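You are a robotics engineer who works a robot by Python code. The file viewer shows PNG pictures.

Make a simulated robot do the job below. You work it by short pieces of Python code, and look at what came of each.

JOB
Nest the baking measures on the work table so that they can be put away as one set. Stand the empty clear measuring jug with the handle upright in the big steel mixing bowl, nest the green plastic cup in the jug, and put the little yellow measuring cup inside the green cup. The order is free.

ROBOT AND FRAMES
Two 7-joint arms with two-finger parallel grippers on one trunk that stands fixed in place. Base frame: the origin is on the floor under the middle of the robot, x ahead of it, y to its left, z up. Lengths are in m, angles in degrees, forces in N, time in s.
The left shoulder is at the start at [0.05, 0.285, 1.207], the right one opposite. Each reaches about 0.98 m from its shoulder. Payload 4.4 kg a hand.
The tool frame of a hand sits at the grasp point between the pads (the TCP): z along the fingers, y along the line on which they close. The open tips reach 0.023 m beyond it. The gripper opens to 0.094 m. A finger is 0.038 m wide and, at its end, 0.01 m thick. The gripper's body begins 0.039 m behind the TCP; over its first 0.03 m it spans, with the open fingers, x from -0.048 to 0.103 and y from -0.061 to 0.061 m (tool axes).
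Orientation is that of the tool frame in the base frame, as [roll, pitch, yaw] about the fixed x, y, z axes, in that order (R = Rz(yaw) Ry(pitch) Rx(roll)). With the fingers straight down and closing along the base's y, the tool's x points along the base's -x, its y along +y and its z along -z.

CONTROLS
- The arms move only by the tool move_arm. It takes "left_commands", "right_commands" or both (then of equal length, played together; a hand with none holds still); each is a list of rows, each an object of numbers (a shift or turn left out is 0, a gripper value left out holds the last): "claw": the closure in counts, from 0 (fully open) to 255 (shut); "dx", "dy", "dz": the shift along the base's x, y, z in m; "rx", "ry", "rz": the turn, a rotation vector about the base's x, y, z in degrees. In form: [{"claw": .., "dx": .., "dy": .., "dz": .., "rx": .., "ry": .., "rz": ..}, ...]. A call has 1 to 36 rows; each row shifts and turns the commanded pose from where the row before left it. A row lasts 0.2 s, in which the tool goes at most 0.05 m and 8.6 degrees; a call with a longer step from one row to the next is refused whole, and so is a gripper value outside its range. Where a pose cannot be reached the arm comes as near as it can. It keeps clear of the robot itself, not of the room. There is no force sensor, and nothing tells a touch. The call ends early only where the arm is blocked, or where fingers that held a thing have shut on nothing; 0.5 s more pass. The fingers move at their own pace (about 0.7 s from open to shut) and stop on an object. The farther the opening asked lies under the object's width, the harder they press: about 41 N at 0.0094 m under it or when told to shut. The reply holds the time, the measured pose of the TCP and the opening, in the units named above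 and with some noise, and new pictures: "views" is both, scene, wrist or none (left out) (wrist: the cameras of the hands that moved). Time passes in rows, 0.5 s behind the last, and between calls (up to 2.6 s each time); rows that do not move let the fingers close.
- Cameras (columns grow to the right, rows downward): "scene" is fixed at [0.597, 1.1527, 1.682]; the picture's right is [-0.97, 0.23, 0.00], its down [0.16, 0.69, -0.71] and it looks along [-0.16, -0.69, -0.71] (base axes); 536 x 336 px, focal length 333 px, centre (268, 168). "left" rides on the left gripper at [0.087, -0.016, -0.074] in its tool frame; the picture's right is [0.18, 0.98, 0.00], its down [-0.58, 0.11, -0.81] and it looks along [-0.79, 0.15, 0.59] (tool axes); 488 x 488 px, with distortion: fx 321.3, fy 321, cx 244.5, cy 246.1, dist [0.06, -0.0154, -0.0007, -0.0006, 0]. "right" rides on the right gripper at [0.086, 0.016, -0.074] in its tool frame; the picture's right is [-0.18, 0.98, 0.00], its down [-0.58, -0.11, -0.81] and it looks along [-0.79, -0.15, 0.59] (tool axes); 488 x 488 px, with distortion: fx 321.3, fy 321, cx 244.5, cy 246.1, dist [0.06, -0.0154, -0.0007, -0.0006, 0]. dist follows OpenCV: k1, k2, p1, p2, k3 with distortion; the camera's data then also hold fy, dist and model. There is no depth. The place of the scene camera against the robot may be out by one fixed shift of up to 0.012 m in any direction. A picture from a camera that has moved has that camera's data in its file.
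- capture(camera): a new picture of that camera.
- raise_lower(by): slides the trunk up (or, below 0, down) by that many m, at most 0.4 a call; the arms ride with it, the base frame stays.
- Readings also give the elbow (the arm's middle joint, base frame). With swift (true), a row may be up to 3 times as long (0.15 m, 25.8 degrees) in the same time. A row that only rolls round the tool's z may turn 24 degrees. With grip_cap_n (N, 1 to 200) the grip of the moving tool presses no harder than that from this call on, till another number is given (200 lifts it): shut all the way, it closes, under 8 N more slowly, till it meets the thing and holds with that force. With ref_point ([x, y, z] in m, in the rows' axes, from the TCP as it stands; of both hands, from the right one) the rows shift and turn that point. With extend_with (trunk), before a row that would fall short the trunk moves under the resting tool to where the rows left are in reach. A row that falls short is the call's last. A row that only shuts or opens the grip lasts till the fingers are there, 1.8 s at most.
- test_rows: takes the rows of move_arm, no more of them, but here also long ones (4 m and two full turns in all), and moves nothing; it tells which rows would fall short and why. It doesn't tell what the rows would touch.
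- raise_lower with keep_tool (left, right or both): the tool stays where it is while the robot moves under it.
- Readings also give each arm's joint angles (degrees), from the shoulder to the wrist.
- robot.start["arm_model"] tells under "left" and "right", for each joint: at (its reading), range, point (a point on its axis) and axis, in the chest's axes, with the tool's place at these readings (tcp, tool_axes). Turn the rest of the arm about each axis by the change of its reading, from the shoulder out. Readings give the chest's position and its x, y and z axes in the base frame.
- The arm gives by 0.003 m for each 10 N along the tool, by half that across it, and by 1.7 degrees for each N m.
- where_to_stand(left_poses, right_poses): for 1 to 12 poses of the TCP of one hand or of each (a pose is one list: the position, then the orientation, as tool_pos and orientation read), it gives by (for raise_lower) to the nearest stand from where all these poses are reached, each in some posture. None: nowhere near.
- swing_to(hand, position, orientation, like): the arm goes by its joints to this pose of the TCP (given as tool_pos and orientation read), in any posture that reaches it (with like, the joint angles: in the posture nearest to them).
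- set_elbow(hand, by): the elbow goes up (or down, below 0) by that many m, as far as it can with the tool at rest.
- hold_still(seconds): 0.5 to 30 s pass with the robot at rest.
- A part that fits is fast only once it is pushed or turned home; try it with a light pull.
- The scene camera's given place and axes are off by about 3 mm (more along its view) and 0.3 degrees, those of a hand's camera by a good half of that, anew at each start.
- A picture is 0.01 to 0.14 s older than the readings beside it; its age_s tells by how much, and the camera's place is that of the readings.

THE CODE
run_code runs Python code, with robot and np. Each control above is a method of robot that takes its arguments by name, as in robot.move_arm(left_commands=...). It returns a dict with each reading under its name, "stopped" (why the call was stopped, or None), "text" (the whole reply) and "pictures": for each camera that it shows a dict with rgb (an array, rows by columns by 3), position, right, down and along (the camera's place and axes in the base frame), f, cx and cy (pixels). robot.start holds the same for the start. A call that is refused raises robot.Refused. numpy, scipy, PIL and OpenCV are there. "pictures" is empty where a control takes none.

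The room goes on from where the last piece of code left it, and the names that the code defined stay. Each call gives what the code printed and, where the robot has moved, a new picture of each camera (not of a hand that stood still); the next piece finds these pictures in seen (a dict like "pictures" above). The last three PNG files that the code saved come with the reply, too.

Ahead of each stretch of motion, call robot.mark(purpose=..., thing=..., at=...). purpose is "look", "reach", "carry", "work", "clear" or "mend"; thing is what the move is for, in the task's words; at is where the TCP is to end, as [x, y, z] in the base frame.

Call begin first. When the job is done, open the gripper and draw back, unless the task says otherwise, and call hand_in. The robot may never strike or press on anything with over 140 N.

Request:
begin()

```text
The code runs in /workdir/runs/start0.
clock: 0.0
left_tool_pos: [0.3177, 0.4897, 1.3082]
left_orientation: [-180.0, 0.0, 180.0]
left_finger_gap: 0.094
left_joint angles: [32.0, 113.7, -1.3, 122.9, 125.7, -104.2, 30.4]
left_elbow: [-0.0209, 0.6699, 1.3601]
right_tool_pos: [0.4325, 0.0147, 1.2686]
right_orientation: [-179.9, 0.0, -179.9]
right_finger_gap: 0.094
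right_joint angles: [105.7, 14.5, -74.3, 104.4, -69.8, 104.5, -85.4]
right_elbow: [0.4434, -0.3683, 1.3261]
trunk travel left (down, up): [-0.287, 0.277]
chest position: [0.0001, 0.0005, 1.2078]
chest axes: [[1.0, 0.0, 0.0], [0.0, 1.0, 0.0], [0.0, 0.0, 1.0]]
at 0 s; pictures: scene, right, left
```

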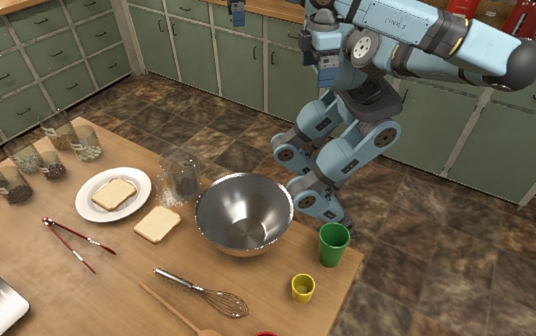

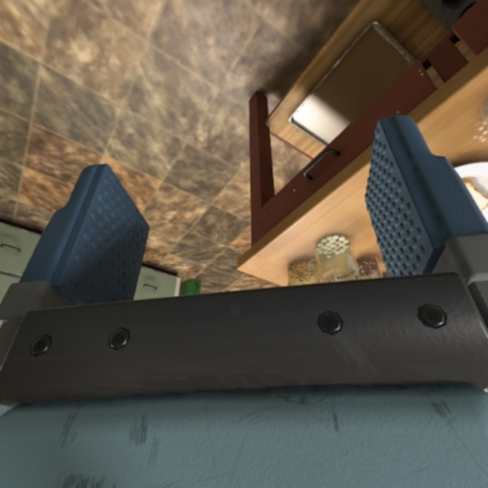

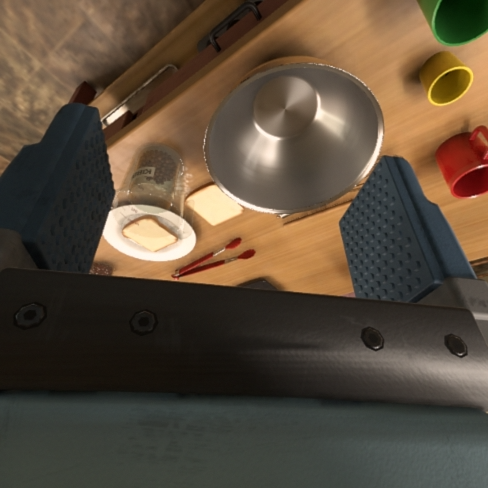

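```python
from PIL import Image
import cv2, json
print(robot.start.keys())
for k,p in robot.start['pictures'].items():
    print(k,{a:b for a,b in p.items() if a!='rgb'})
def save(p,name,box=None,s=3):
    im=Image.fromarray(np.array(p['rgb']).astype(np.uint8))
    if box: im=im.crop(box)
    im=im.resize((int(im.width*s),int(im.height*s)),Image.LANCZOS); im.save(name)
P=robot.start['pictures']
save(P['scene'],'a.png',None,3)
save(P['scene'],'b.png',(0,90,230,260),6)
save(P['left'],'c.png',(0,0,488,310),3)
print(robot.start['arm_model'])
```

```text
dict_keys(['stopped', 'text', 'clock', 'left_tool_pos', 'left_orientation', 'left_finger_gap', 'left_joint angles', 'left_elbow', 'right_tool_pos', 'right_orientation', 'right_finger_gap', 'right_joint angles', 'right_elbow', 'trunk travel left (down, up)', 'chest position', 'chest axes', 'pictures', 'arm_model'])
scene {'position': array([0.597 , 1.1527, 1.682 ]), 'right': array([-0.9728,  0.2317,  0.    ]), 'down': array([ 0.1635,  0.6867, -0.7083]), 'along': array([-0.1641, -0.689 , -0.7059]), 'f': 332.7, 'cx': 268.0, 'cy': 168.0, 'age_s': 0.058}
right {'position': array([0.3458, 0.0304, 1.3425]), 'right': array([ 1.851e-01,  9.827e-01, -3.000e-04]), 'down': array([ 0.5817, -0.1092,  0.806 ]), 'along': array([ 0.7921, -0.1494, -0.5919]), 'f': 321.3, 'cx': 244.5, 'cy': 246.1, 'fy': 321.0, 'dist': array([ 0.06  , -0.0154, -0.0007, -0.0006,  0.    ]), 'model': 'radial', 'age_s': 0.052}
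left {'position': array([0.2311, 0.4738, 1.3824]), 'right': array([-1.846e-01,  9.829e-01,  9.000e-04]), 'down': array([0.5829, 0.1087, 0.8052]), 'along': array([ 0.7913,  0.1491, -0.5929]), 'f': 321.3, 'cx': 244.5, 'cy': 246.1, 'fy': 321.0, 'dist': array([ 0.06  , -0.0154, -0.0007, -0.0006,  0.    ]), 'model': 'radial', 'age_s': 0.036}
{'left': {'at': [32.04, 113.69, -1.25, 122.87, 125.68, -104.22, 30.37], 'range': [[-66.0, 170.0], [-23.0, 147.0], [-147.0, 147.0], [2.0, 144.0], [-164.0, 164.0], [-115.0, 115.0], [-172.0, 172.0]], 'point': [[0.05, 0.2094, 0.0], [0.05, 0.285, 0.0], [0.0231, 0.4004, 0.0429], [-0.0224, 0.6698, 0.1533], [0.0904, 0.6226, 0.1961], [0.3179, 0.4894, 0.2631], [0.3179, 0.4893, 0.2081]], 'axis': [[0.0, -1.0, 0.0], [0.8477, 0.0, 0.5305], [0.2131, -0.9157, -0.3406], [0.4672, 0.4017, -0.7877], [-0.8364, 0.4897, -0.2463], [-0.5054, -0.8629, 0.0007], [-0.0003, 0.001, 1.0]], 'slides': [False, False, False, False, False, False, False], 'tcp': [0.318, 0.4892, 0.1011], 'tool_axes': [[-1.0, -0.0002, -0.0003], [-0.0002, 1.0, -0.001], [0.0003, -0.001, -1.0]]}, 'right': {'at': [105.72, 14.49, -74.28, 104.35, -69.76, 104.52, -85.38], 'range': [[-66.0, 170.0], [-23.0, 147.0], [-147.0, 147.0], [2.0, 144.0], [-164.0, 164.0], [-115.0, 115.0], [-172.0, 172.0]], 'point': [[0.05, -0.2094, 0.0], [0.05, -0.285, 0.0], [0.1674, -0.3165, 0.033], [0.4446, -0.3714, 0.1167], [0.4535, -0.2481, 0.1555], [0.4324, 0.0143, 0.2237], [0.4324, 0.0143, 0.1687]], 'axis': [[0.0, -1.0, 0.0], [0.2709, 0.0, -0.9626], [0.932, -0.2501, 0.2623], [-0.326, -0.2623, 0.9083], [-0.0776, 0.9649, 0.2508], [-0.9968, -0.0801, -0.0001], [0.0001, 0.0, -1.0]], 'slides': [False, False, False, False, False, False, False], 'tcp': [0.4324, 0.0143, 0.0617], 'tool_axes': [[-1.0, 0.0004, -0.0001], [0.0004, 1.0, 0.0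], [0.0001, 0.0, -1.0]]}}
at 0 s; pictures: a.png, b.png, c.png
```

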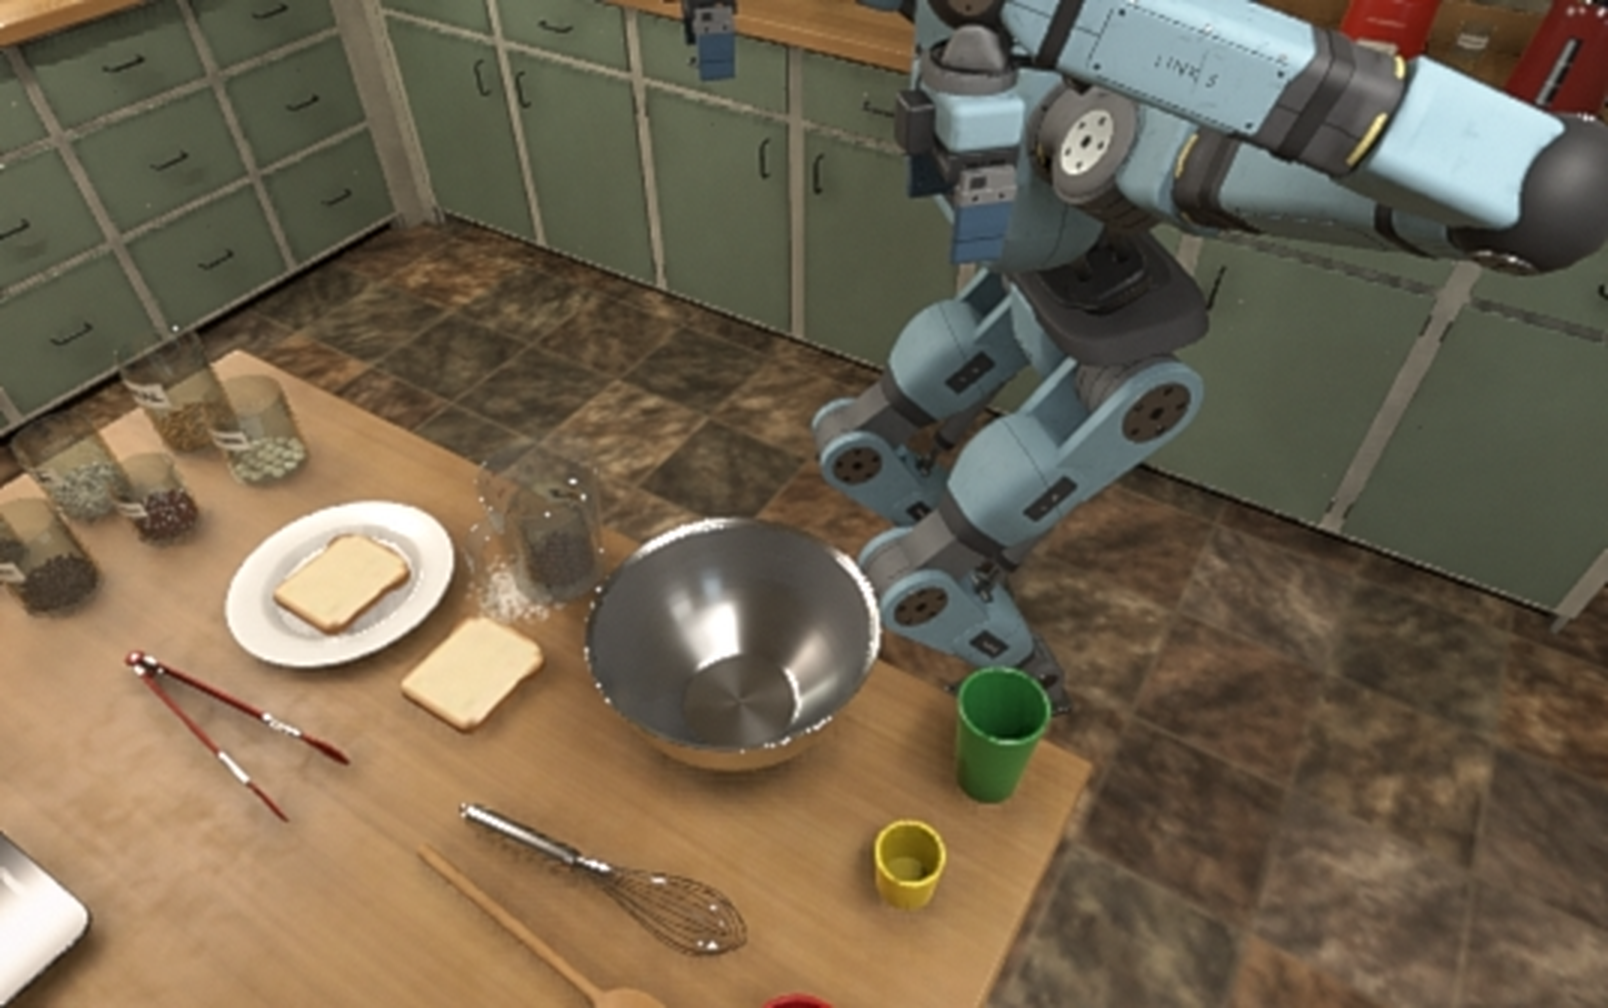

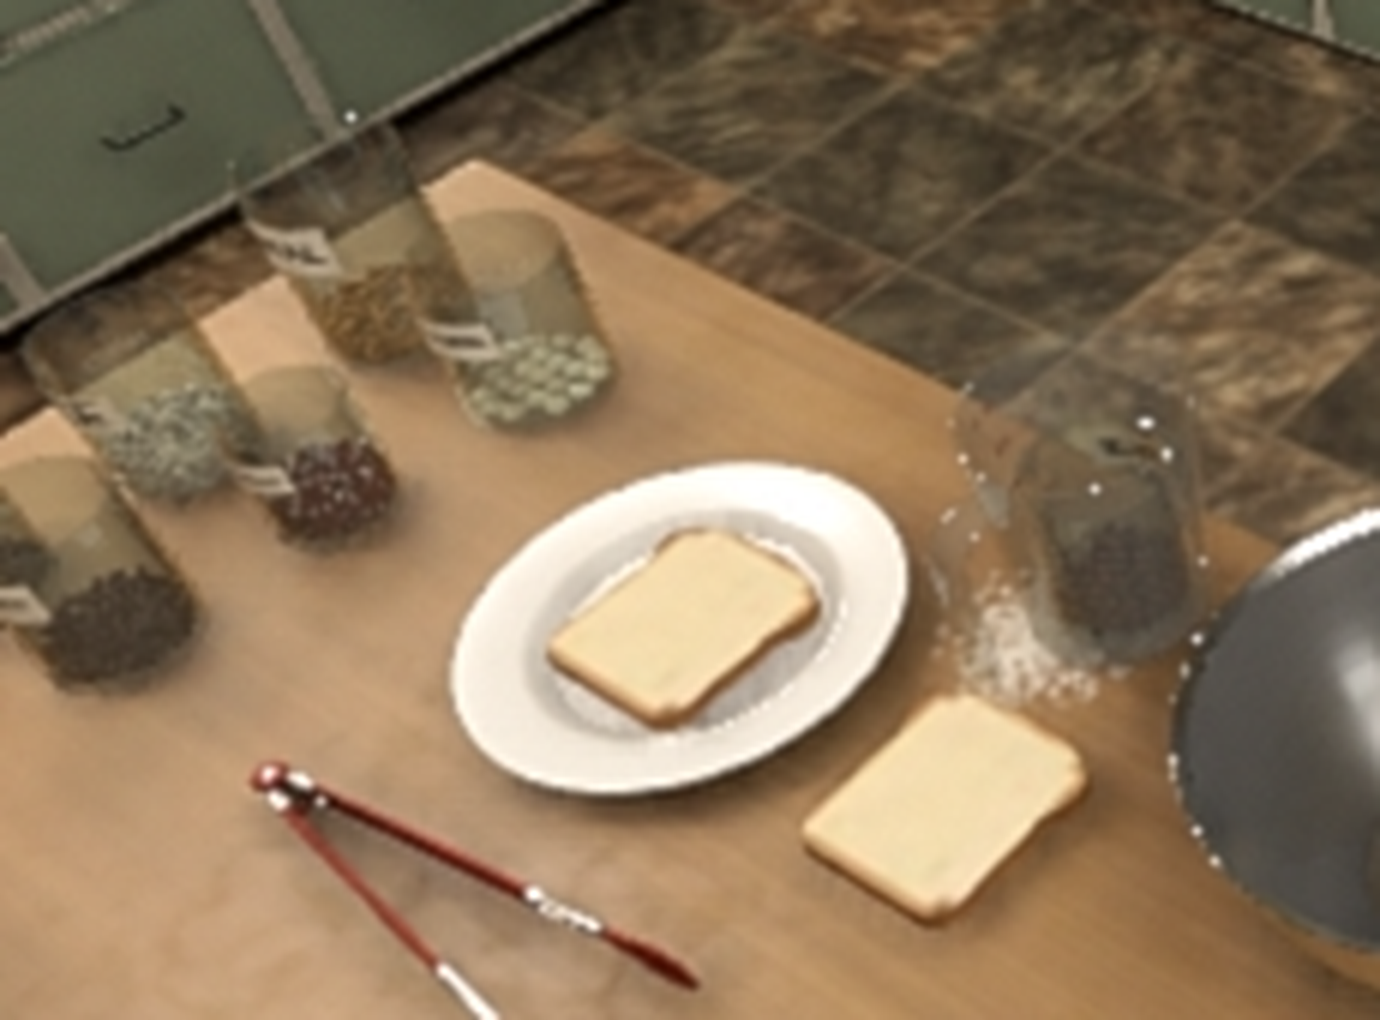

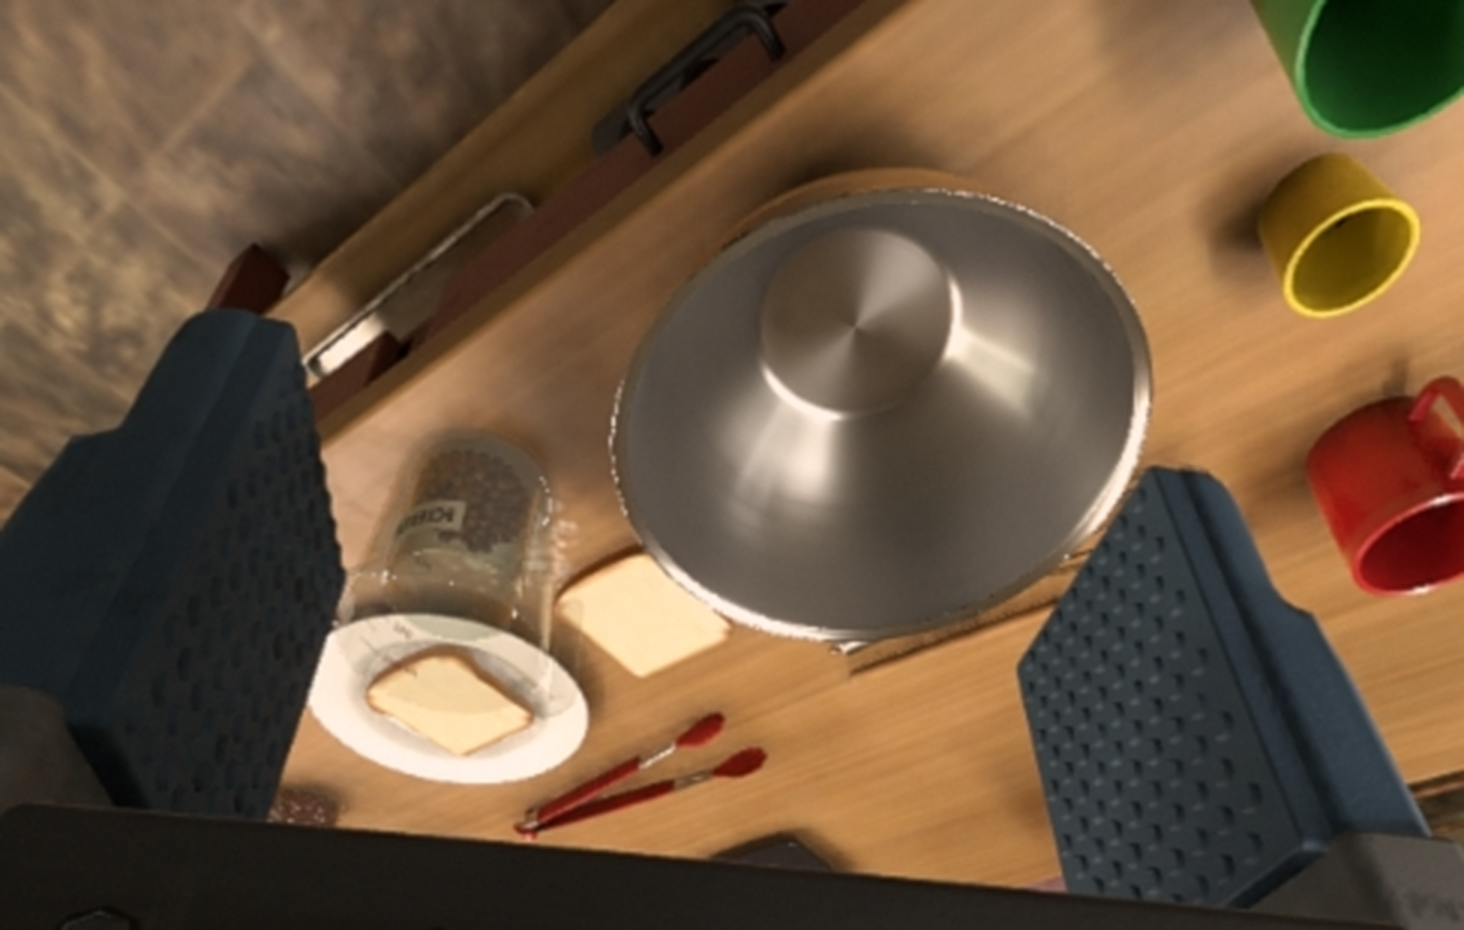

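```python
def avg(cam,n=8):
    ims=[];
    for i in range(n):
        r=robot.capture(camera=cam); p=r['pictures'][cam]; ims.append(np.array(p['rgb']).astype(float))
    q=dict(p); q['rgb']=np.mean(ims,0); return q
S0=avg('scene',12); L0=avg('left',12); R0=avg('right',12)
def save(p,name,box=None,s=3,gain=1.0,gamma=1.0,grid=0):
    a=np.array(p['rgb']).astype(np.float32)
    if box is None: box=(0,0,a.shape[1],a.shape[0])
    a=a[box[1]:box[3],box[0]:box[2]]
    a=cv2.resize(a,None,fx=s,fy=s,interpolation=cv2.INTER_CUBIC)
    a=np.clip(255*(np.clip(a,0,255)/255)**gamma*gain,0,255).astype(np.uint8).copy()
    if grid:
        for x in range((box[0]//grid+1)*grid,box[2],grid):
            X=int((x-box[0]+.5)*s); cv2.line(a,(X,0),(X,12),(0,255,255),1); cv2.putText(a,str(x),(X-12,26),0,0.45,(0,255,255),1)
        for y in range((box[1]//grid+1)*grid,box[3],grid):
            Y=int((y-box[1]+.5)*s); cv2.line(a,(0,Y),(12,Y),(0,255,255),1); cv2.putText(a,str(y),(14,Y+4),0,0.45,(0,255,255),1)
    Image.fromarray(a).save(name); return a
save(S0,'a.png',(140,135,220,220),12,gamma=0.8,grid=10)
save(L0,'b.png',(95,130,210,270),8,gamma=0.9,grid=10)
save(R0,'c.png',(220,60,488,300),4,grid=20)
print(robot.capture(camera='scene')['clock'])
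```

```text
Traceback (most recent call last):
  File "code2", line 23, in <module>
    print(robot.capture(camera='scene')['clock'])
          ~~~~~~~~~~~~~~~~~~~~~~~~~~~~~^^^^^^^^^
KeyError: 'clock'
at 0 s; pictures: a.png, b.png, c.png
```

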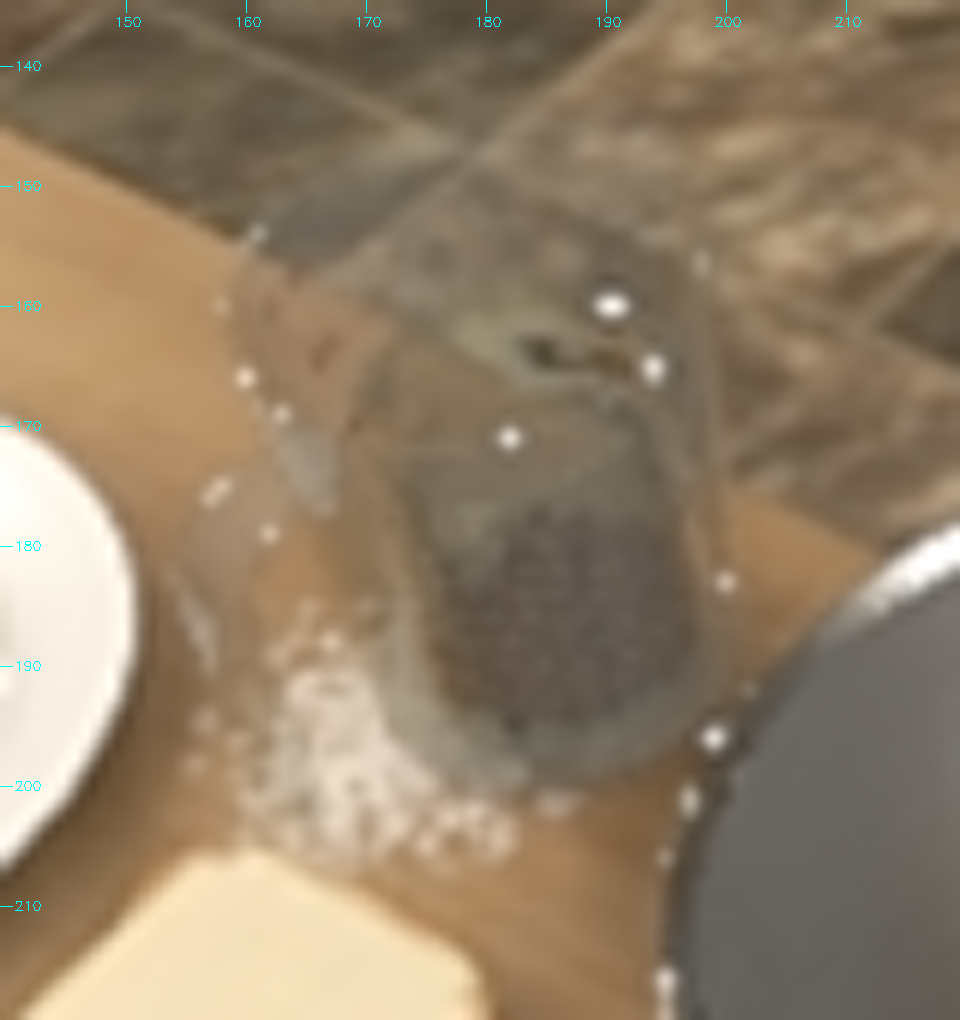

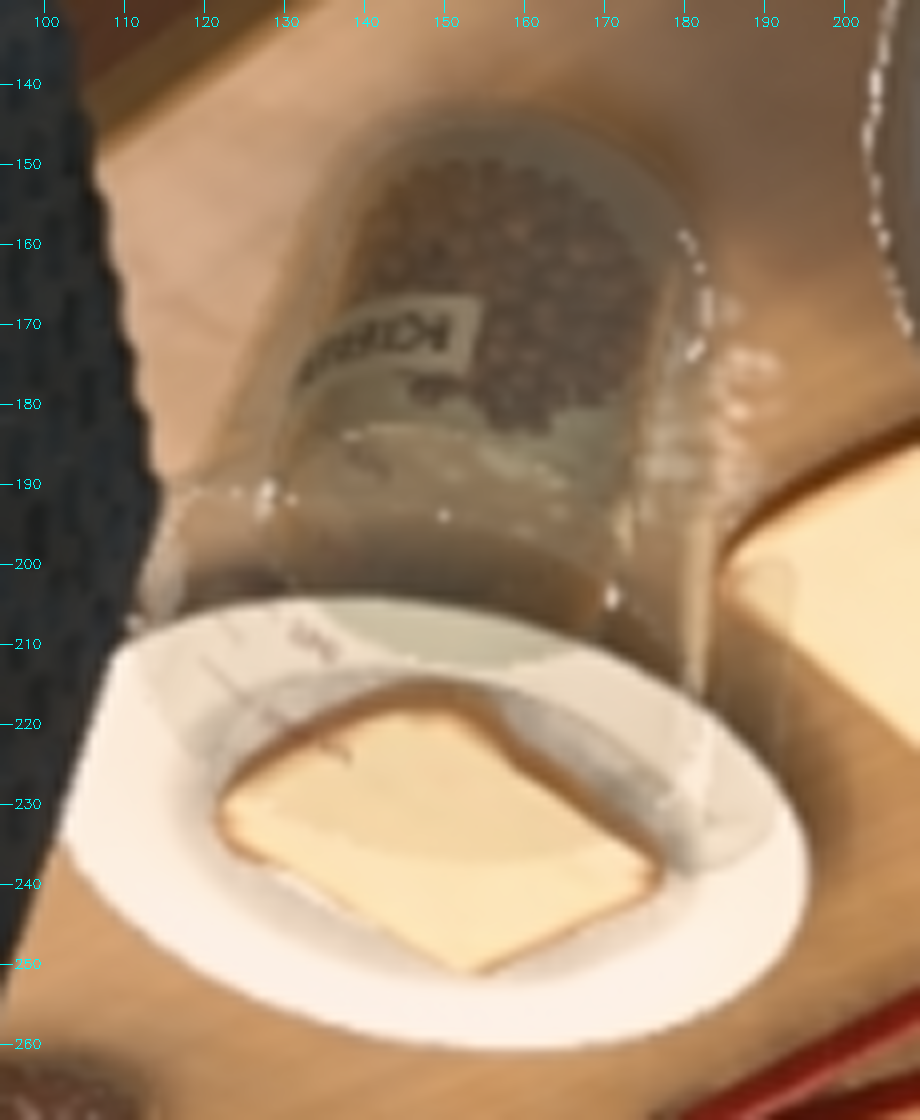

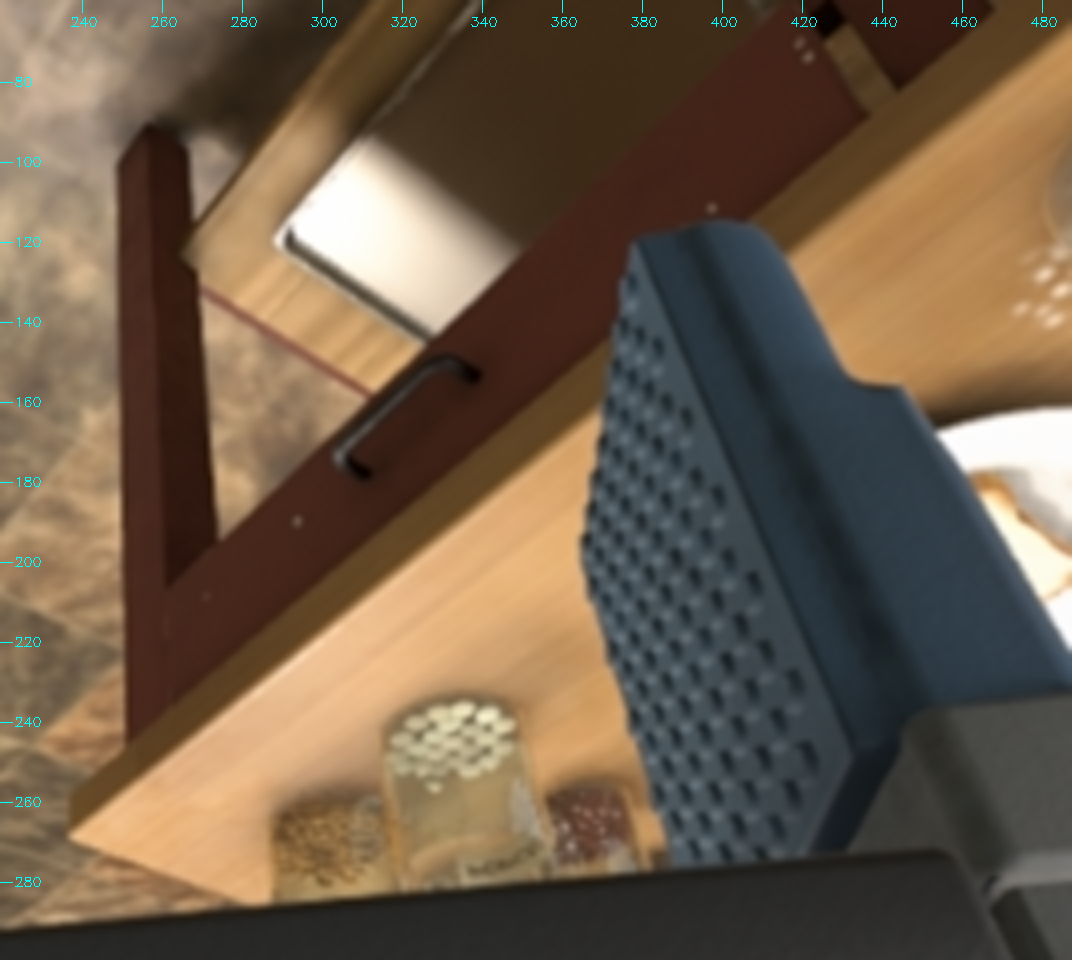

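```python
def ray(p,u,v):
    f=p['f']; fy=p.get('fy',f)
    if 'dist' in p:
        K=np.array([[f,0,p['cx']],[0,fy,p['cy']],[0,0,1]])
        x,y=cv2.undistortPoints(np.array([[[u,v]]],float),K,np.array(p['dist']))[0,0]
    else: x,y=(u-p['cx'])/f,(v-p['cy'])/fy
    d=x*np.array(p['right'])+y*np.array(p['down'])+np.array(p['along'])
    return np.array(p['position']),d/np.linalg.norm(d)
def proj(p,X):
    X=np.atleast_2d(X)-np.array(p['position'])
    x=X@np.array(p['right']);y=X@np.array(p['down']);z=X@np.array(p['along'])
    x=x/z;y=y/z
    if 'dist' in p:
        k1,k2,p1,p2,k3=p['dist'];r2=x*x+y*y;c=1+k1*r2+k2*r2**2+k3*r2**3
        x,y=x*c+2*p1*x*y+p2*(r2+2*x*x),y*c+p1*(r2+2*y*y)+2*p2*x*y
    return np.stack([p['cx']+p['f']*x,p['cy']+p.get('fy',p['f'])*y],1)
def onz(p,u,v,z):
    o,d=ray(p,u,v); return o+d*(z-o[2])/d[2]
def tri(*obs):
    A=np.zeros((3,3));b=np.zeros(3)
    rs=[ray(*o) for o in obs]
    for o,d in rs:
        M=np.eye(3)-np.outer(d,d);A+=M;b+=M@o
    X=np.linalg.solve(A,b)
    return X,[np.linalg.norm(np.cross(X-o,d)) for o,d in rs]
np.set_printoptions(precision=4,suppress=True)
print('bowl centre',tri((S0,742/3,703/3),(L0,856/3,328/3)))
print('yellow rim centre',tri((S0,910/3,851/3),(L0,1351/3,257/3)))
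print('tongs hinge',tri((S0,136/3,660/3),(L0,527/3,825/3)))
print('spoon end',tri((S0,422/3,851/3),(L0,850/3,672/3)))
save(S0,'a.png',(180,160,380,336),6,grid=10)
save(L0,'b.png',(190,0,488,230),4,grid=10)
```

```text
bowl centre (array([0.527 , 0.6014, 0.8565]), [np.float64(0.0009893692016832041), np.float64(0.000989369201683203)])
yellow rim centre (array([0.4233, 0.8105, 0.9123]), [np.float64(0.003957371173209543), np.float64(0.003957371173209658)])
tongs hinge (array([1.1051, 0.4221, 0.8692]), [np.float64(0.0023136647138213844), np.float64(0.0023136647138216554)])
spoon end (array([0.8264, 0.6854, 0.8545]), [np.float64(0.0012606547961292929), np.float64(0.0012606547961291341)])
at 0 s; pictures: a.png, b.png
```

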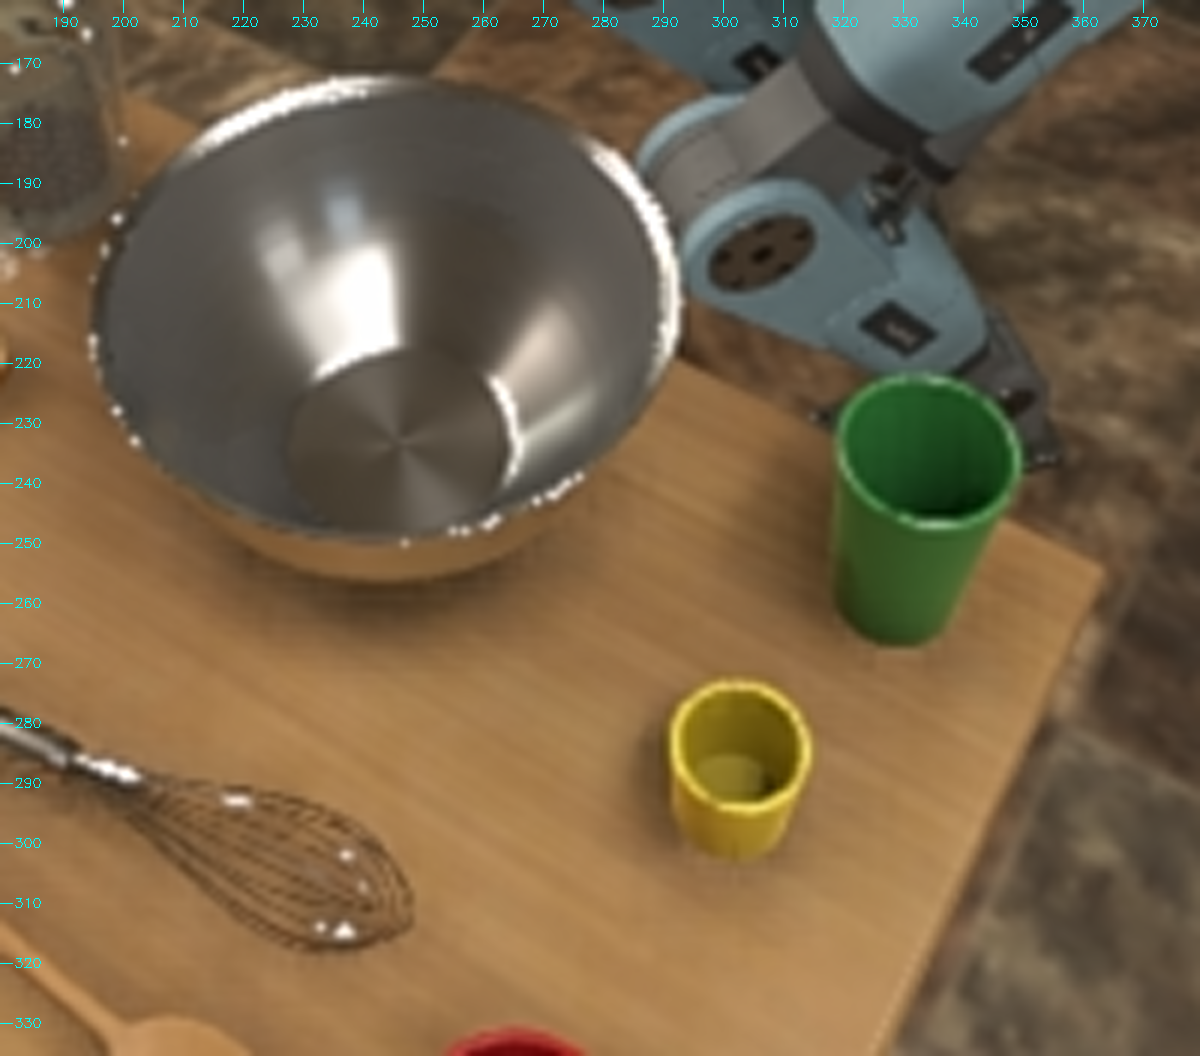

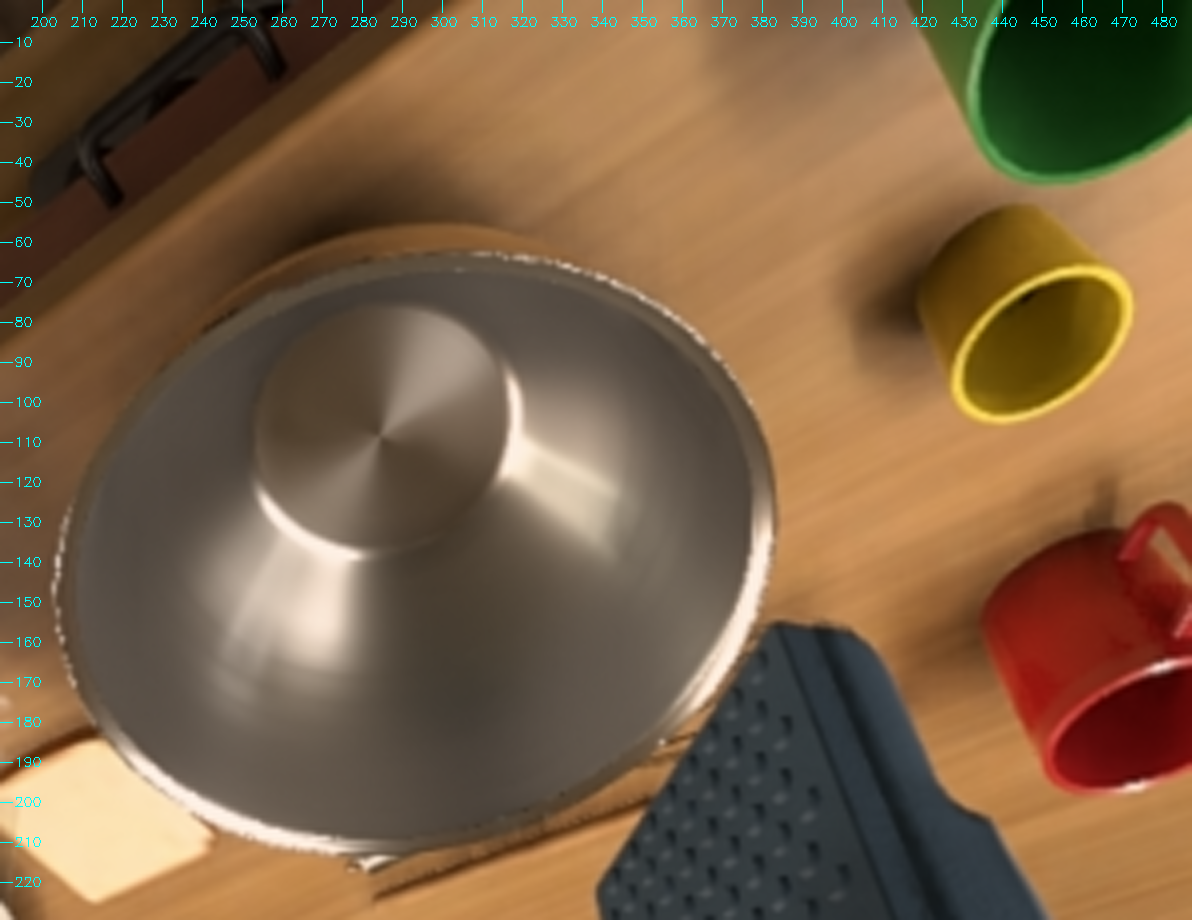

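```python
from scipy.optimize import least_squares
def cv_(box,s,pts): return [(box[0]+x/s-.5,box[1]+y/s-.5) for x,y in pts]
def circ(c,n=180):
    t=np.linspace(0,2*np.pi,n); return np.stack([c[0]+c[3]*np.cos(t),c[1]+c[3]*np.sin(t),0*t+c[2]],1)
def fitc(obs,c0,fixz=None):
    def res(c):
        out=[]
        z=c[2] if fixz is None else fixz
        for p,pts in obs:
            for u,v in pts:
                X=onz(p,u,v,z); out.append((np.hypot(X[0]-c[0],X[1]-c[1])-c[3])/np.linalg.norm(X-p['position'])*p['f'])
        if fixz is not None: out.append(1e3*(c[2]-fixz))
        return out
    r=least_squares(res,c0); return r.x,np.sqrt(np.mean(r.fun**2))
bS=(180,160);bL=(190,0)
bowlS=cv_(bS,6,[(400,74),(560,115),(650,190),(682,290),(650,400),(575,485),(405,545),(250,518),(135,442),(92,330),(117,217),(200,135),(300,86)])
bowlL=cv_(bL,4,[(480,252),(620,280),(730,370),(776,500),(750,640),(540,815),(350,857),(200,828),(85,715),(53,590),(90,460),(240,315),(350,268)])
bowl,e=fitc([(S0,bowlS),(L0,bowlL)],[.52,.6,.96,.13]);print('bowl rim',bowl,e)
bb,e=fitc([(S0,cv_(bS,6,[(400,350),(490,380),(516,440),(503,490),(320,382),(287,445),(310,508)])),(L0,cv_(bL,4,[(390,304),(470,328),(510,410),(470,510),(360,550),(280,515),(254,440),(300,340)]))],[.52,.6,.86,.05]);print('bowl floor',bb,e)
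yel,e=fitc([(S0,cv_(bS,6,[(738,679),(790,698),(811,748),(792,795),(742,813),(690,795),(669,745),(688,699)])),(L0,cv_(bL,4,[(1085,264),(1122,276),(1133,305),(1105,370),(1050,412),(1000,424),(962,410),(950,375),(975,320),(1025,280)]))],[.42,.81,.91,.03]);print('yellow',yel,e)
grn,e=fitc([(S0,cv_(bS,6,[(920,372),(990,398),(1022,458),(995,512),(935,529),(865,503),(835,445),(860,393)])),(L0,cv_(bL,4,[(990,0),(970,60),(968,110),(995,165),(1050,185),(1120,172),(1185,135)]))],[.33,.7,.96,.04]);print('green',grn,e)
bS2=(140,135);bL2=(95,130)
jug,e=fitc([(S0,cv_(bS2,12,[(257,234),(222,305),(245,377),(281,413),(509,438),(653,368),(701,262),(400,452)])),(L0,cv_(bL2,8,[(135,650),(160,720),(210,778),(400,852),(520,860),(630,835),(690,770),(700,700)]))],[.7,.4,1.0,.06]);print('jug',jug,e)
jugb,e=fitc([(S0,cv_(bS2,12,[(380,700),(440,775),(540,795),(650,765),(720,700),(735,640)])),(L0,cv_(bL2,8,[(330,200),(390,135),(490,108),(590,135),(670,200),(708,300)]))],[.7,.4,.85,.05],fixz=0.853);print('jug base',jugb,e)
jar,e=fitc([(S0,cv_(bS2,12,[(372,390),(420,335),(500,305),(590,325),(638,385),(600,465),(500,497),(410,468)])),(L0,cv_(bL2,8,[(272,520),(310,600),(400,655),(490,668),(570,650),(612,590),(590,520)]))],[.7,.4,.95,.035]);print('jar',jar,e)
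def over(p,name,box,s,cs,pts=[],**k):
    a=save(p,name,box,s,**k)
    if box is None: box=(0,0)
    cols=[(255,0,0),(0,255,0),(0,128,255),(255,0,255),(255,255,0),(0,255,255)]
    for i,c in enumerate(cs):
        uv=proj(p,circ(c,60)) if np.ndim(c)==1 else proj(p,c)
        for u,v in uv: cv2.circle(a,(int((u-box[0]+.5)*s),int((v-box[1]+.5)*s)),1,cols[i%6],-1)
    for X in pts:
        u,v=proj(p,X)[0]; cv2.drawMarker(a,(int((u-box[0]+.5)*s),int((v-box[1]+.5)*s)),(255,0,0),0,10,1)
    Image.fromarray(a).save(name)
over(S0,'a.png',(140,135,220,220),12,[jug,jugb,jar],gamma=.8,grid=10)
over(L0,'b.png',(95,130,210,270),8,[jug,jugb,jar],gamma=.9,grid=10)
# top-down map of table
zt=0.851
xs=np.arange(1.4,0.1,-0.00125); ys=np.arange(1.1,-0.3,-0.00125)
XX,YY=np.meshgrid(xs,ys,indexing='ij')
uv=proj(S0,np.stack([XX.ravel(),YY.ravel(),0*XX.ravel()+zt],1)).reshape(XX.shape+(2,)).astype(np.float32)
m=cv2.remap(S0['rgb'].astype(np.uint8),uv[...,0],uv[...,1],cv2.INTER_CUBIC)
for x in np.arange(.2,1.4,.1):
    Y=int((1.4-x)/.00125); cv2.line(m,(0,Y),(m.shape[1],Y),(90,200,200),1); cv2.putText(m,'x%.1f'%x,(2,Y-2),0,.5,(0,255,255),1)
for y in np.arange(-.2,1.1,.1):
    X=int((1.1-y)/.00125); cv2.line(m,(X,0),(X,m.shape[0]),(90,200,200),1); cv2.putText(m,'y%.1f'%y,(X+2,14),0,.5,(0,255,255),1)
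Image.fromarray(m).save('c.png')
```

```text
bowl rim [0.5269 0.5991 0.9813 0.1316] 1.2178574303924041
bowl floor [0.5268 0.5997 0.8566 0.056 ] 0.8046681672621065
yellow [0.4231 0.8107 0.9121 0.029 ] 1.1998427284751159
green [0.3207 0.7313 0.9731 0.0371] 1.3617015786485736
jug [0.6886 0.3839 0.9994 0.0596] 0.6076618363247086
jug base [0.6896 0.3827 0.853  0.0475] 0.646758597190257
jar [0.6877 0.3825 0.9575 0.0365] 0.7065763265842493
at 0 s; pictures: a.png, b.png, c.png
```

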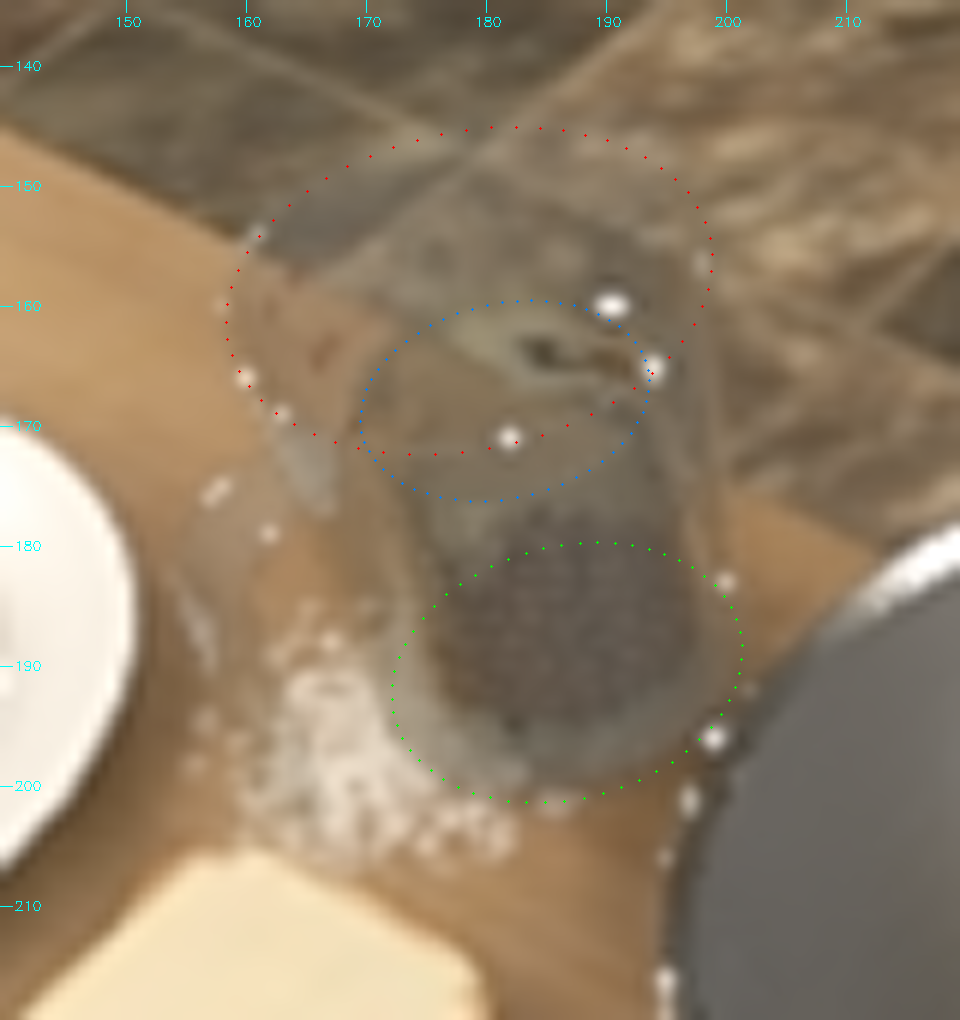

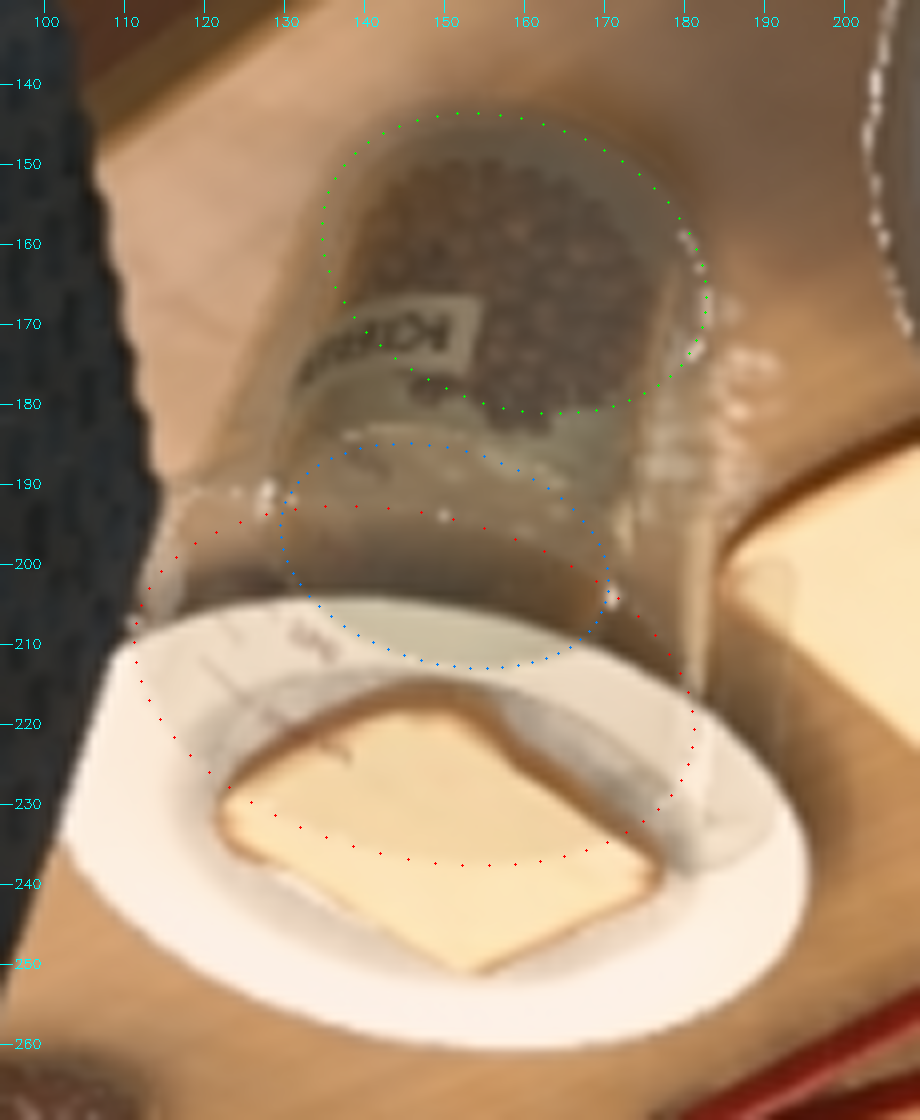

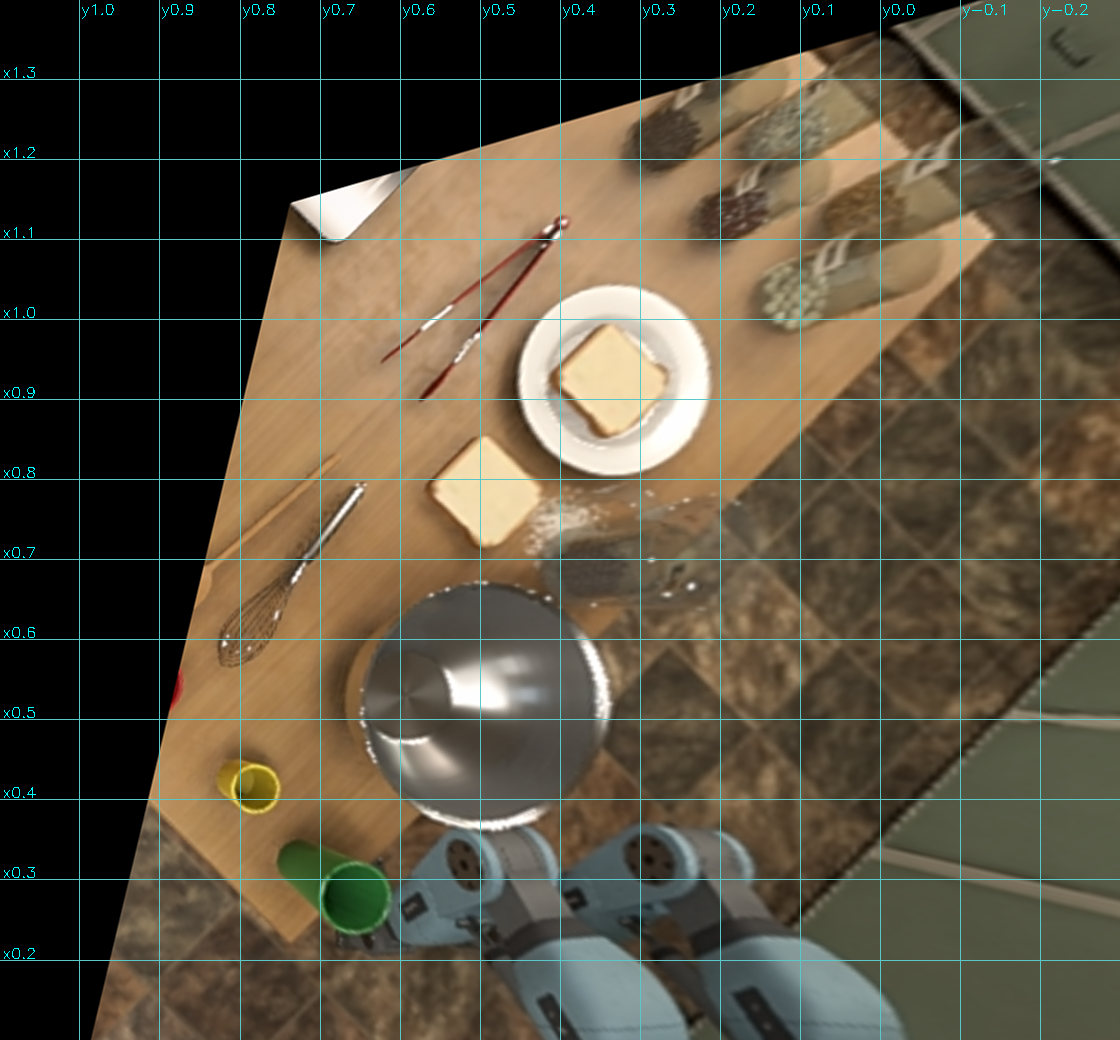

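```python
save(L0,'a.png',(320,140,488,330),6,gamma=0.55,grid=10)
save(L0,'b.png',(0,90,140,290),6,gamma=0.5,grid=10)
save(S0,'c.png',(285,0,365,100),11,gamma=0.8,grid=10)
```

```text
at 0 s; pictures: a.png, b.png, c.png
```

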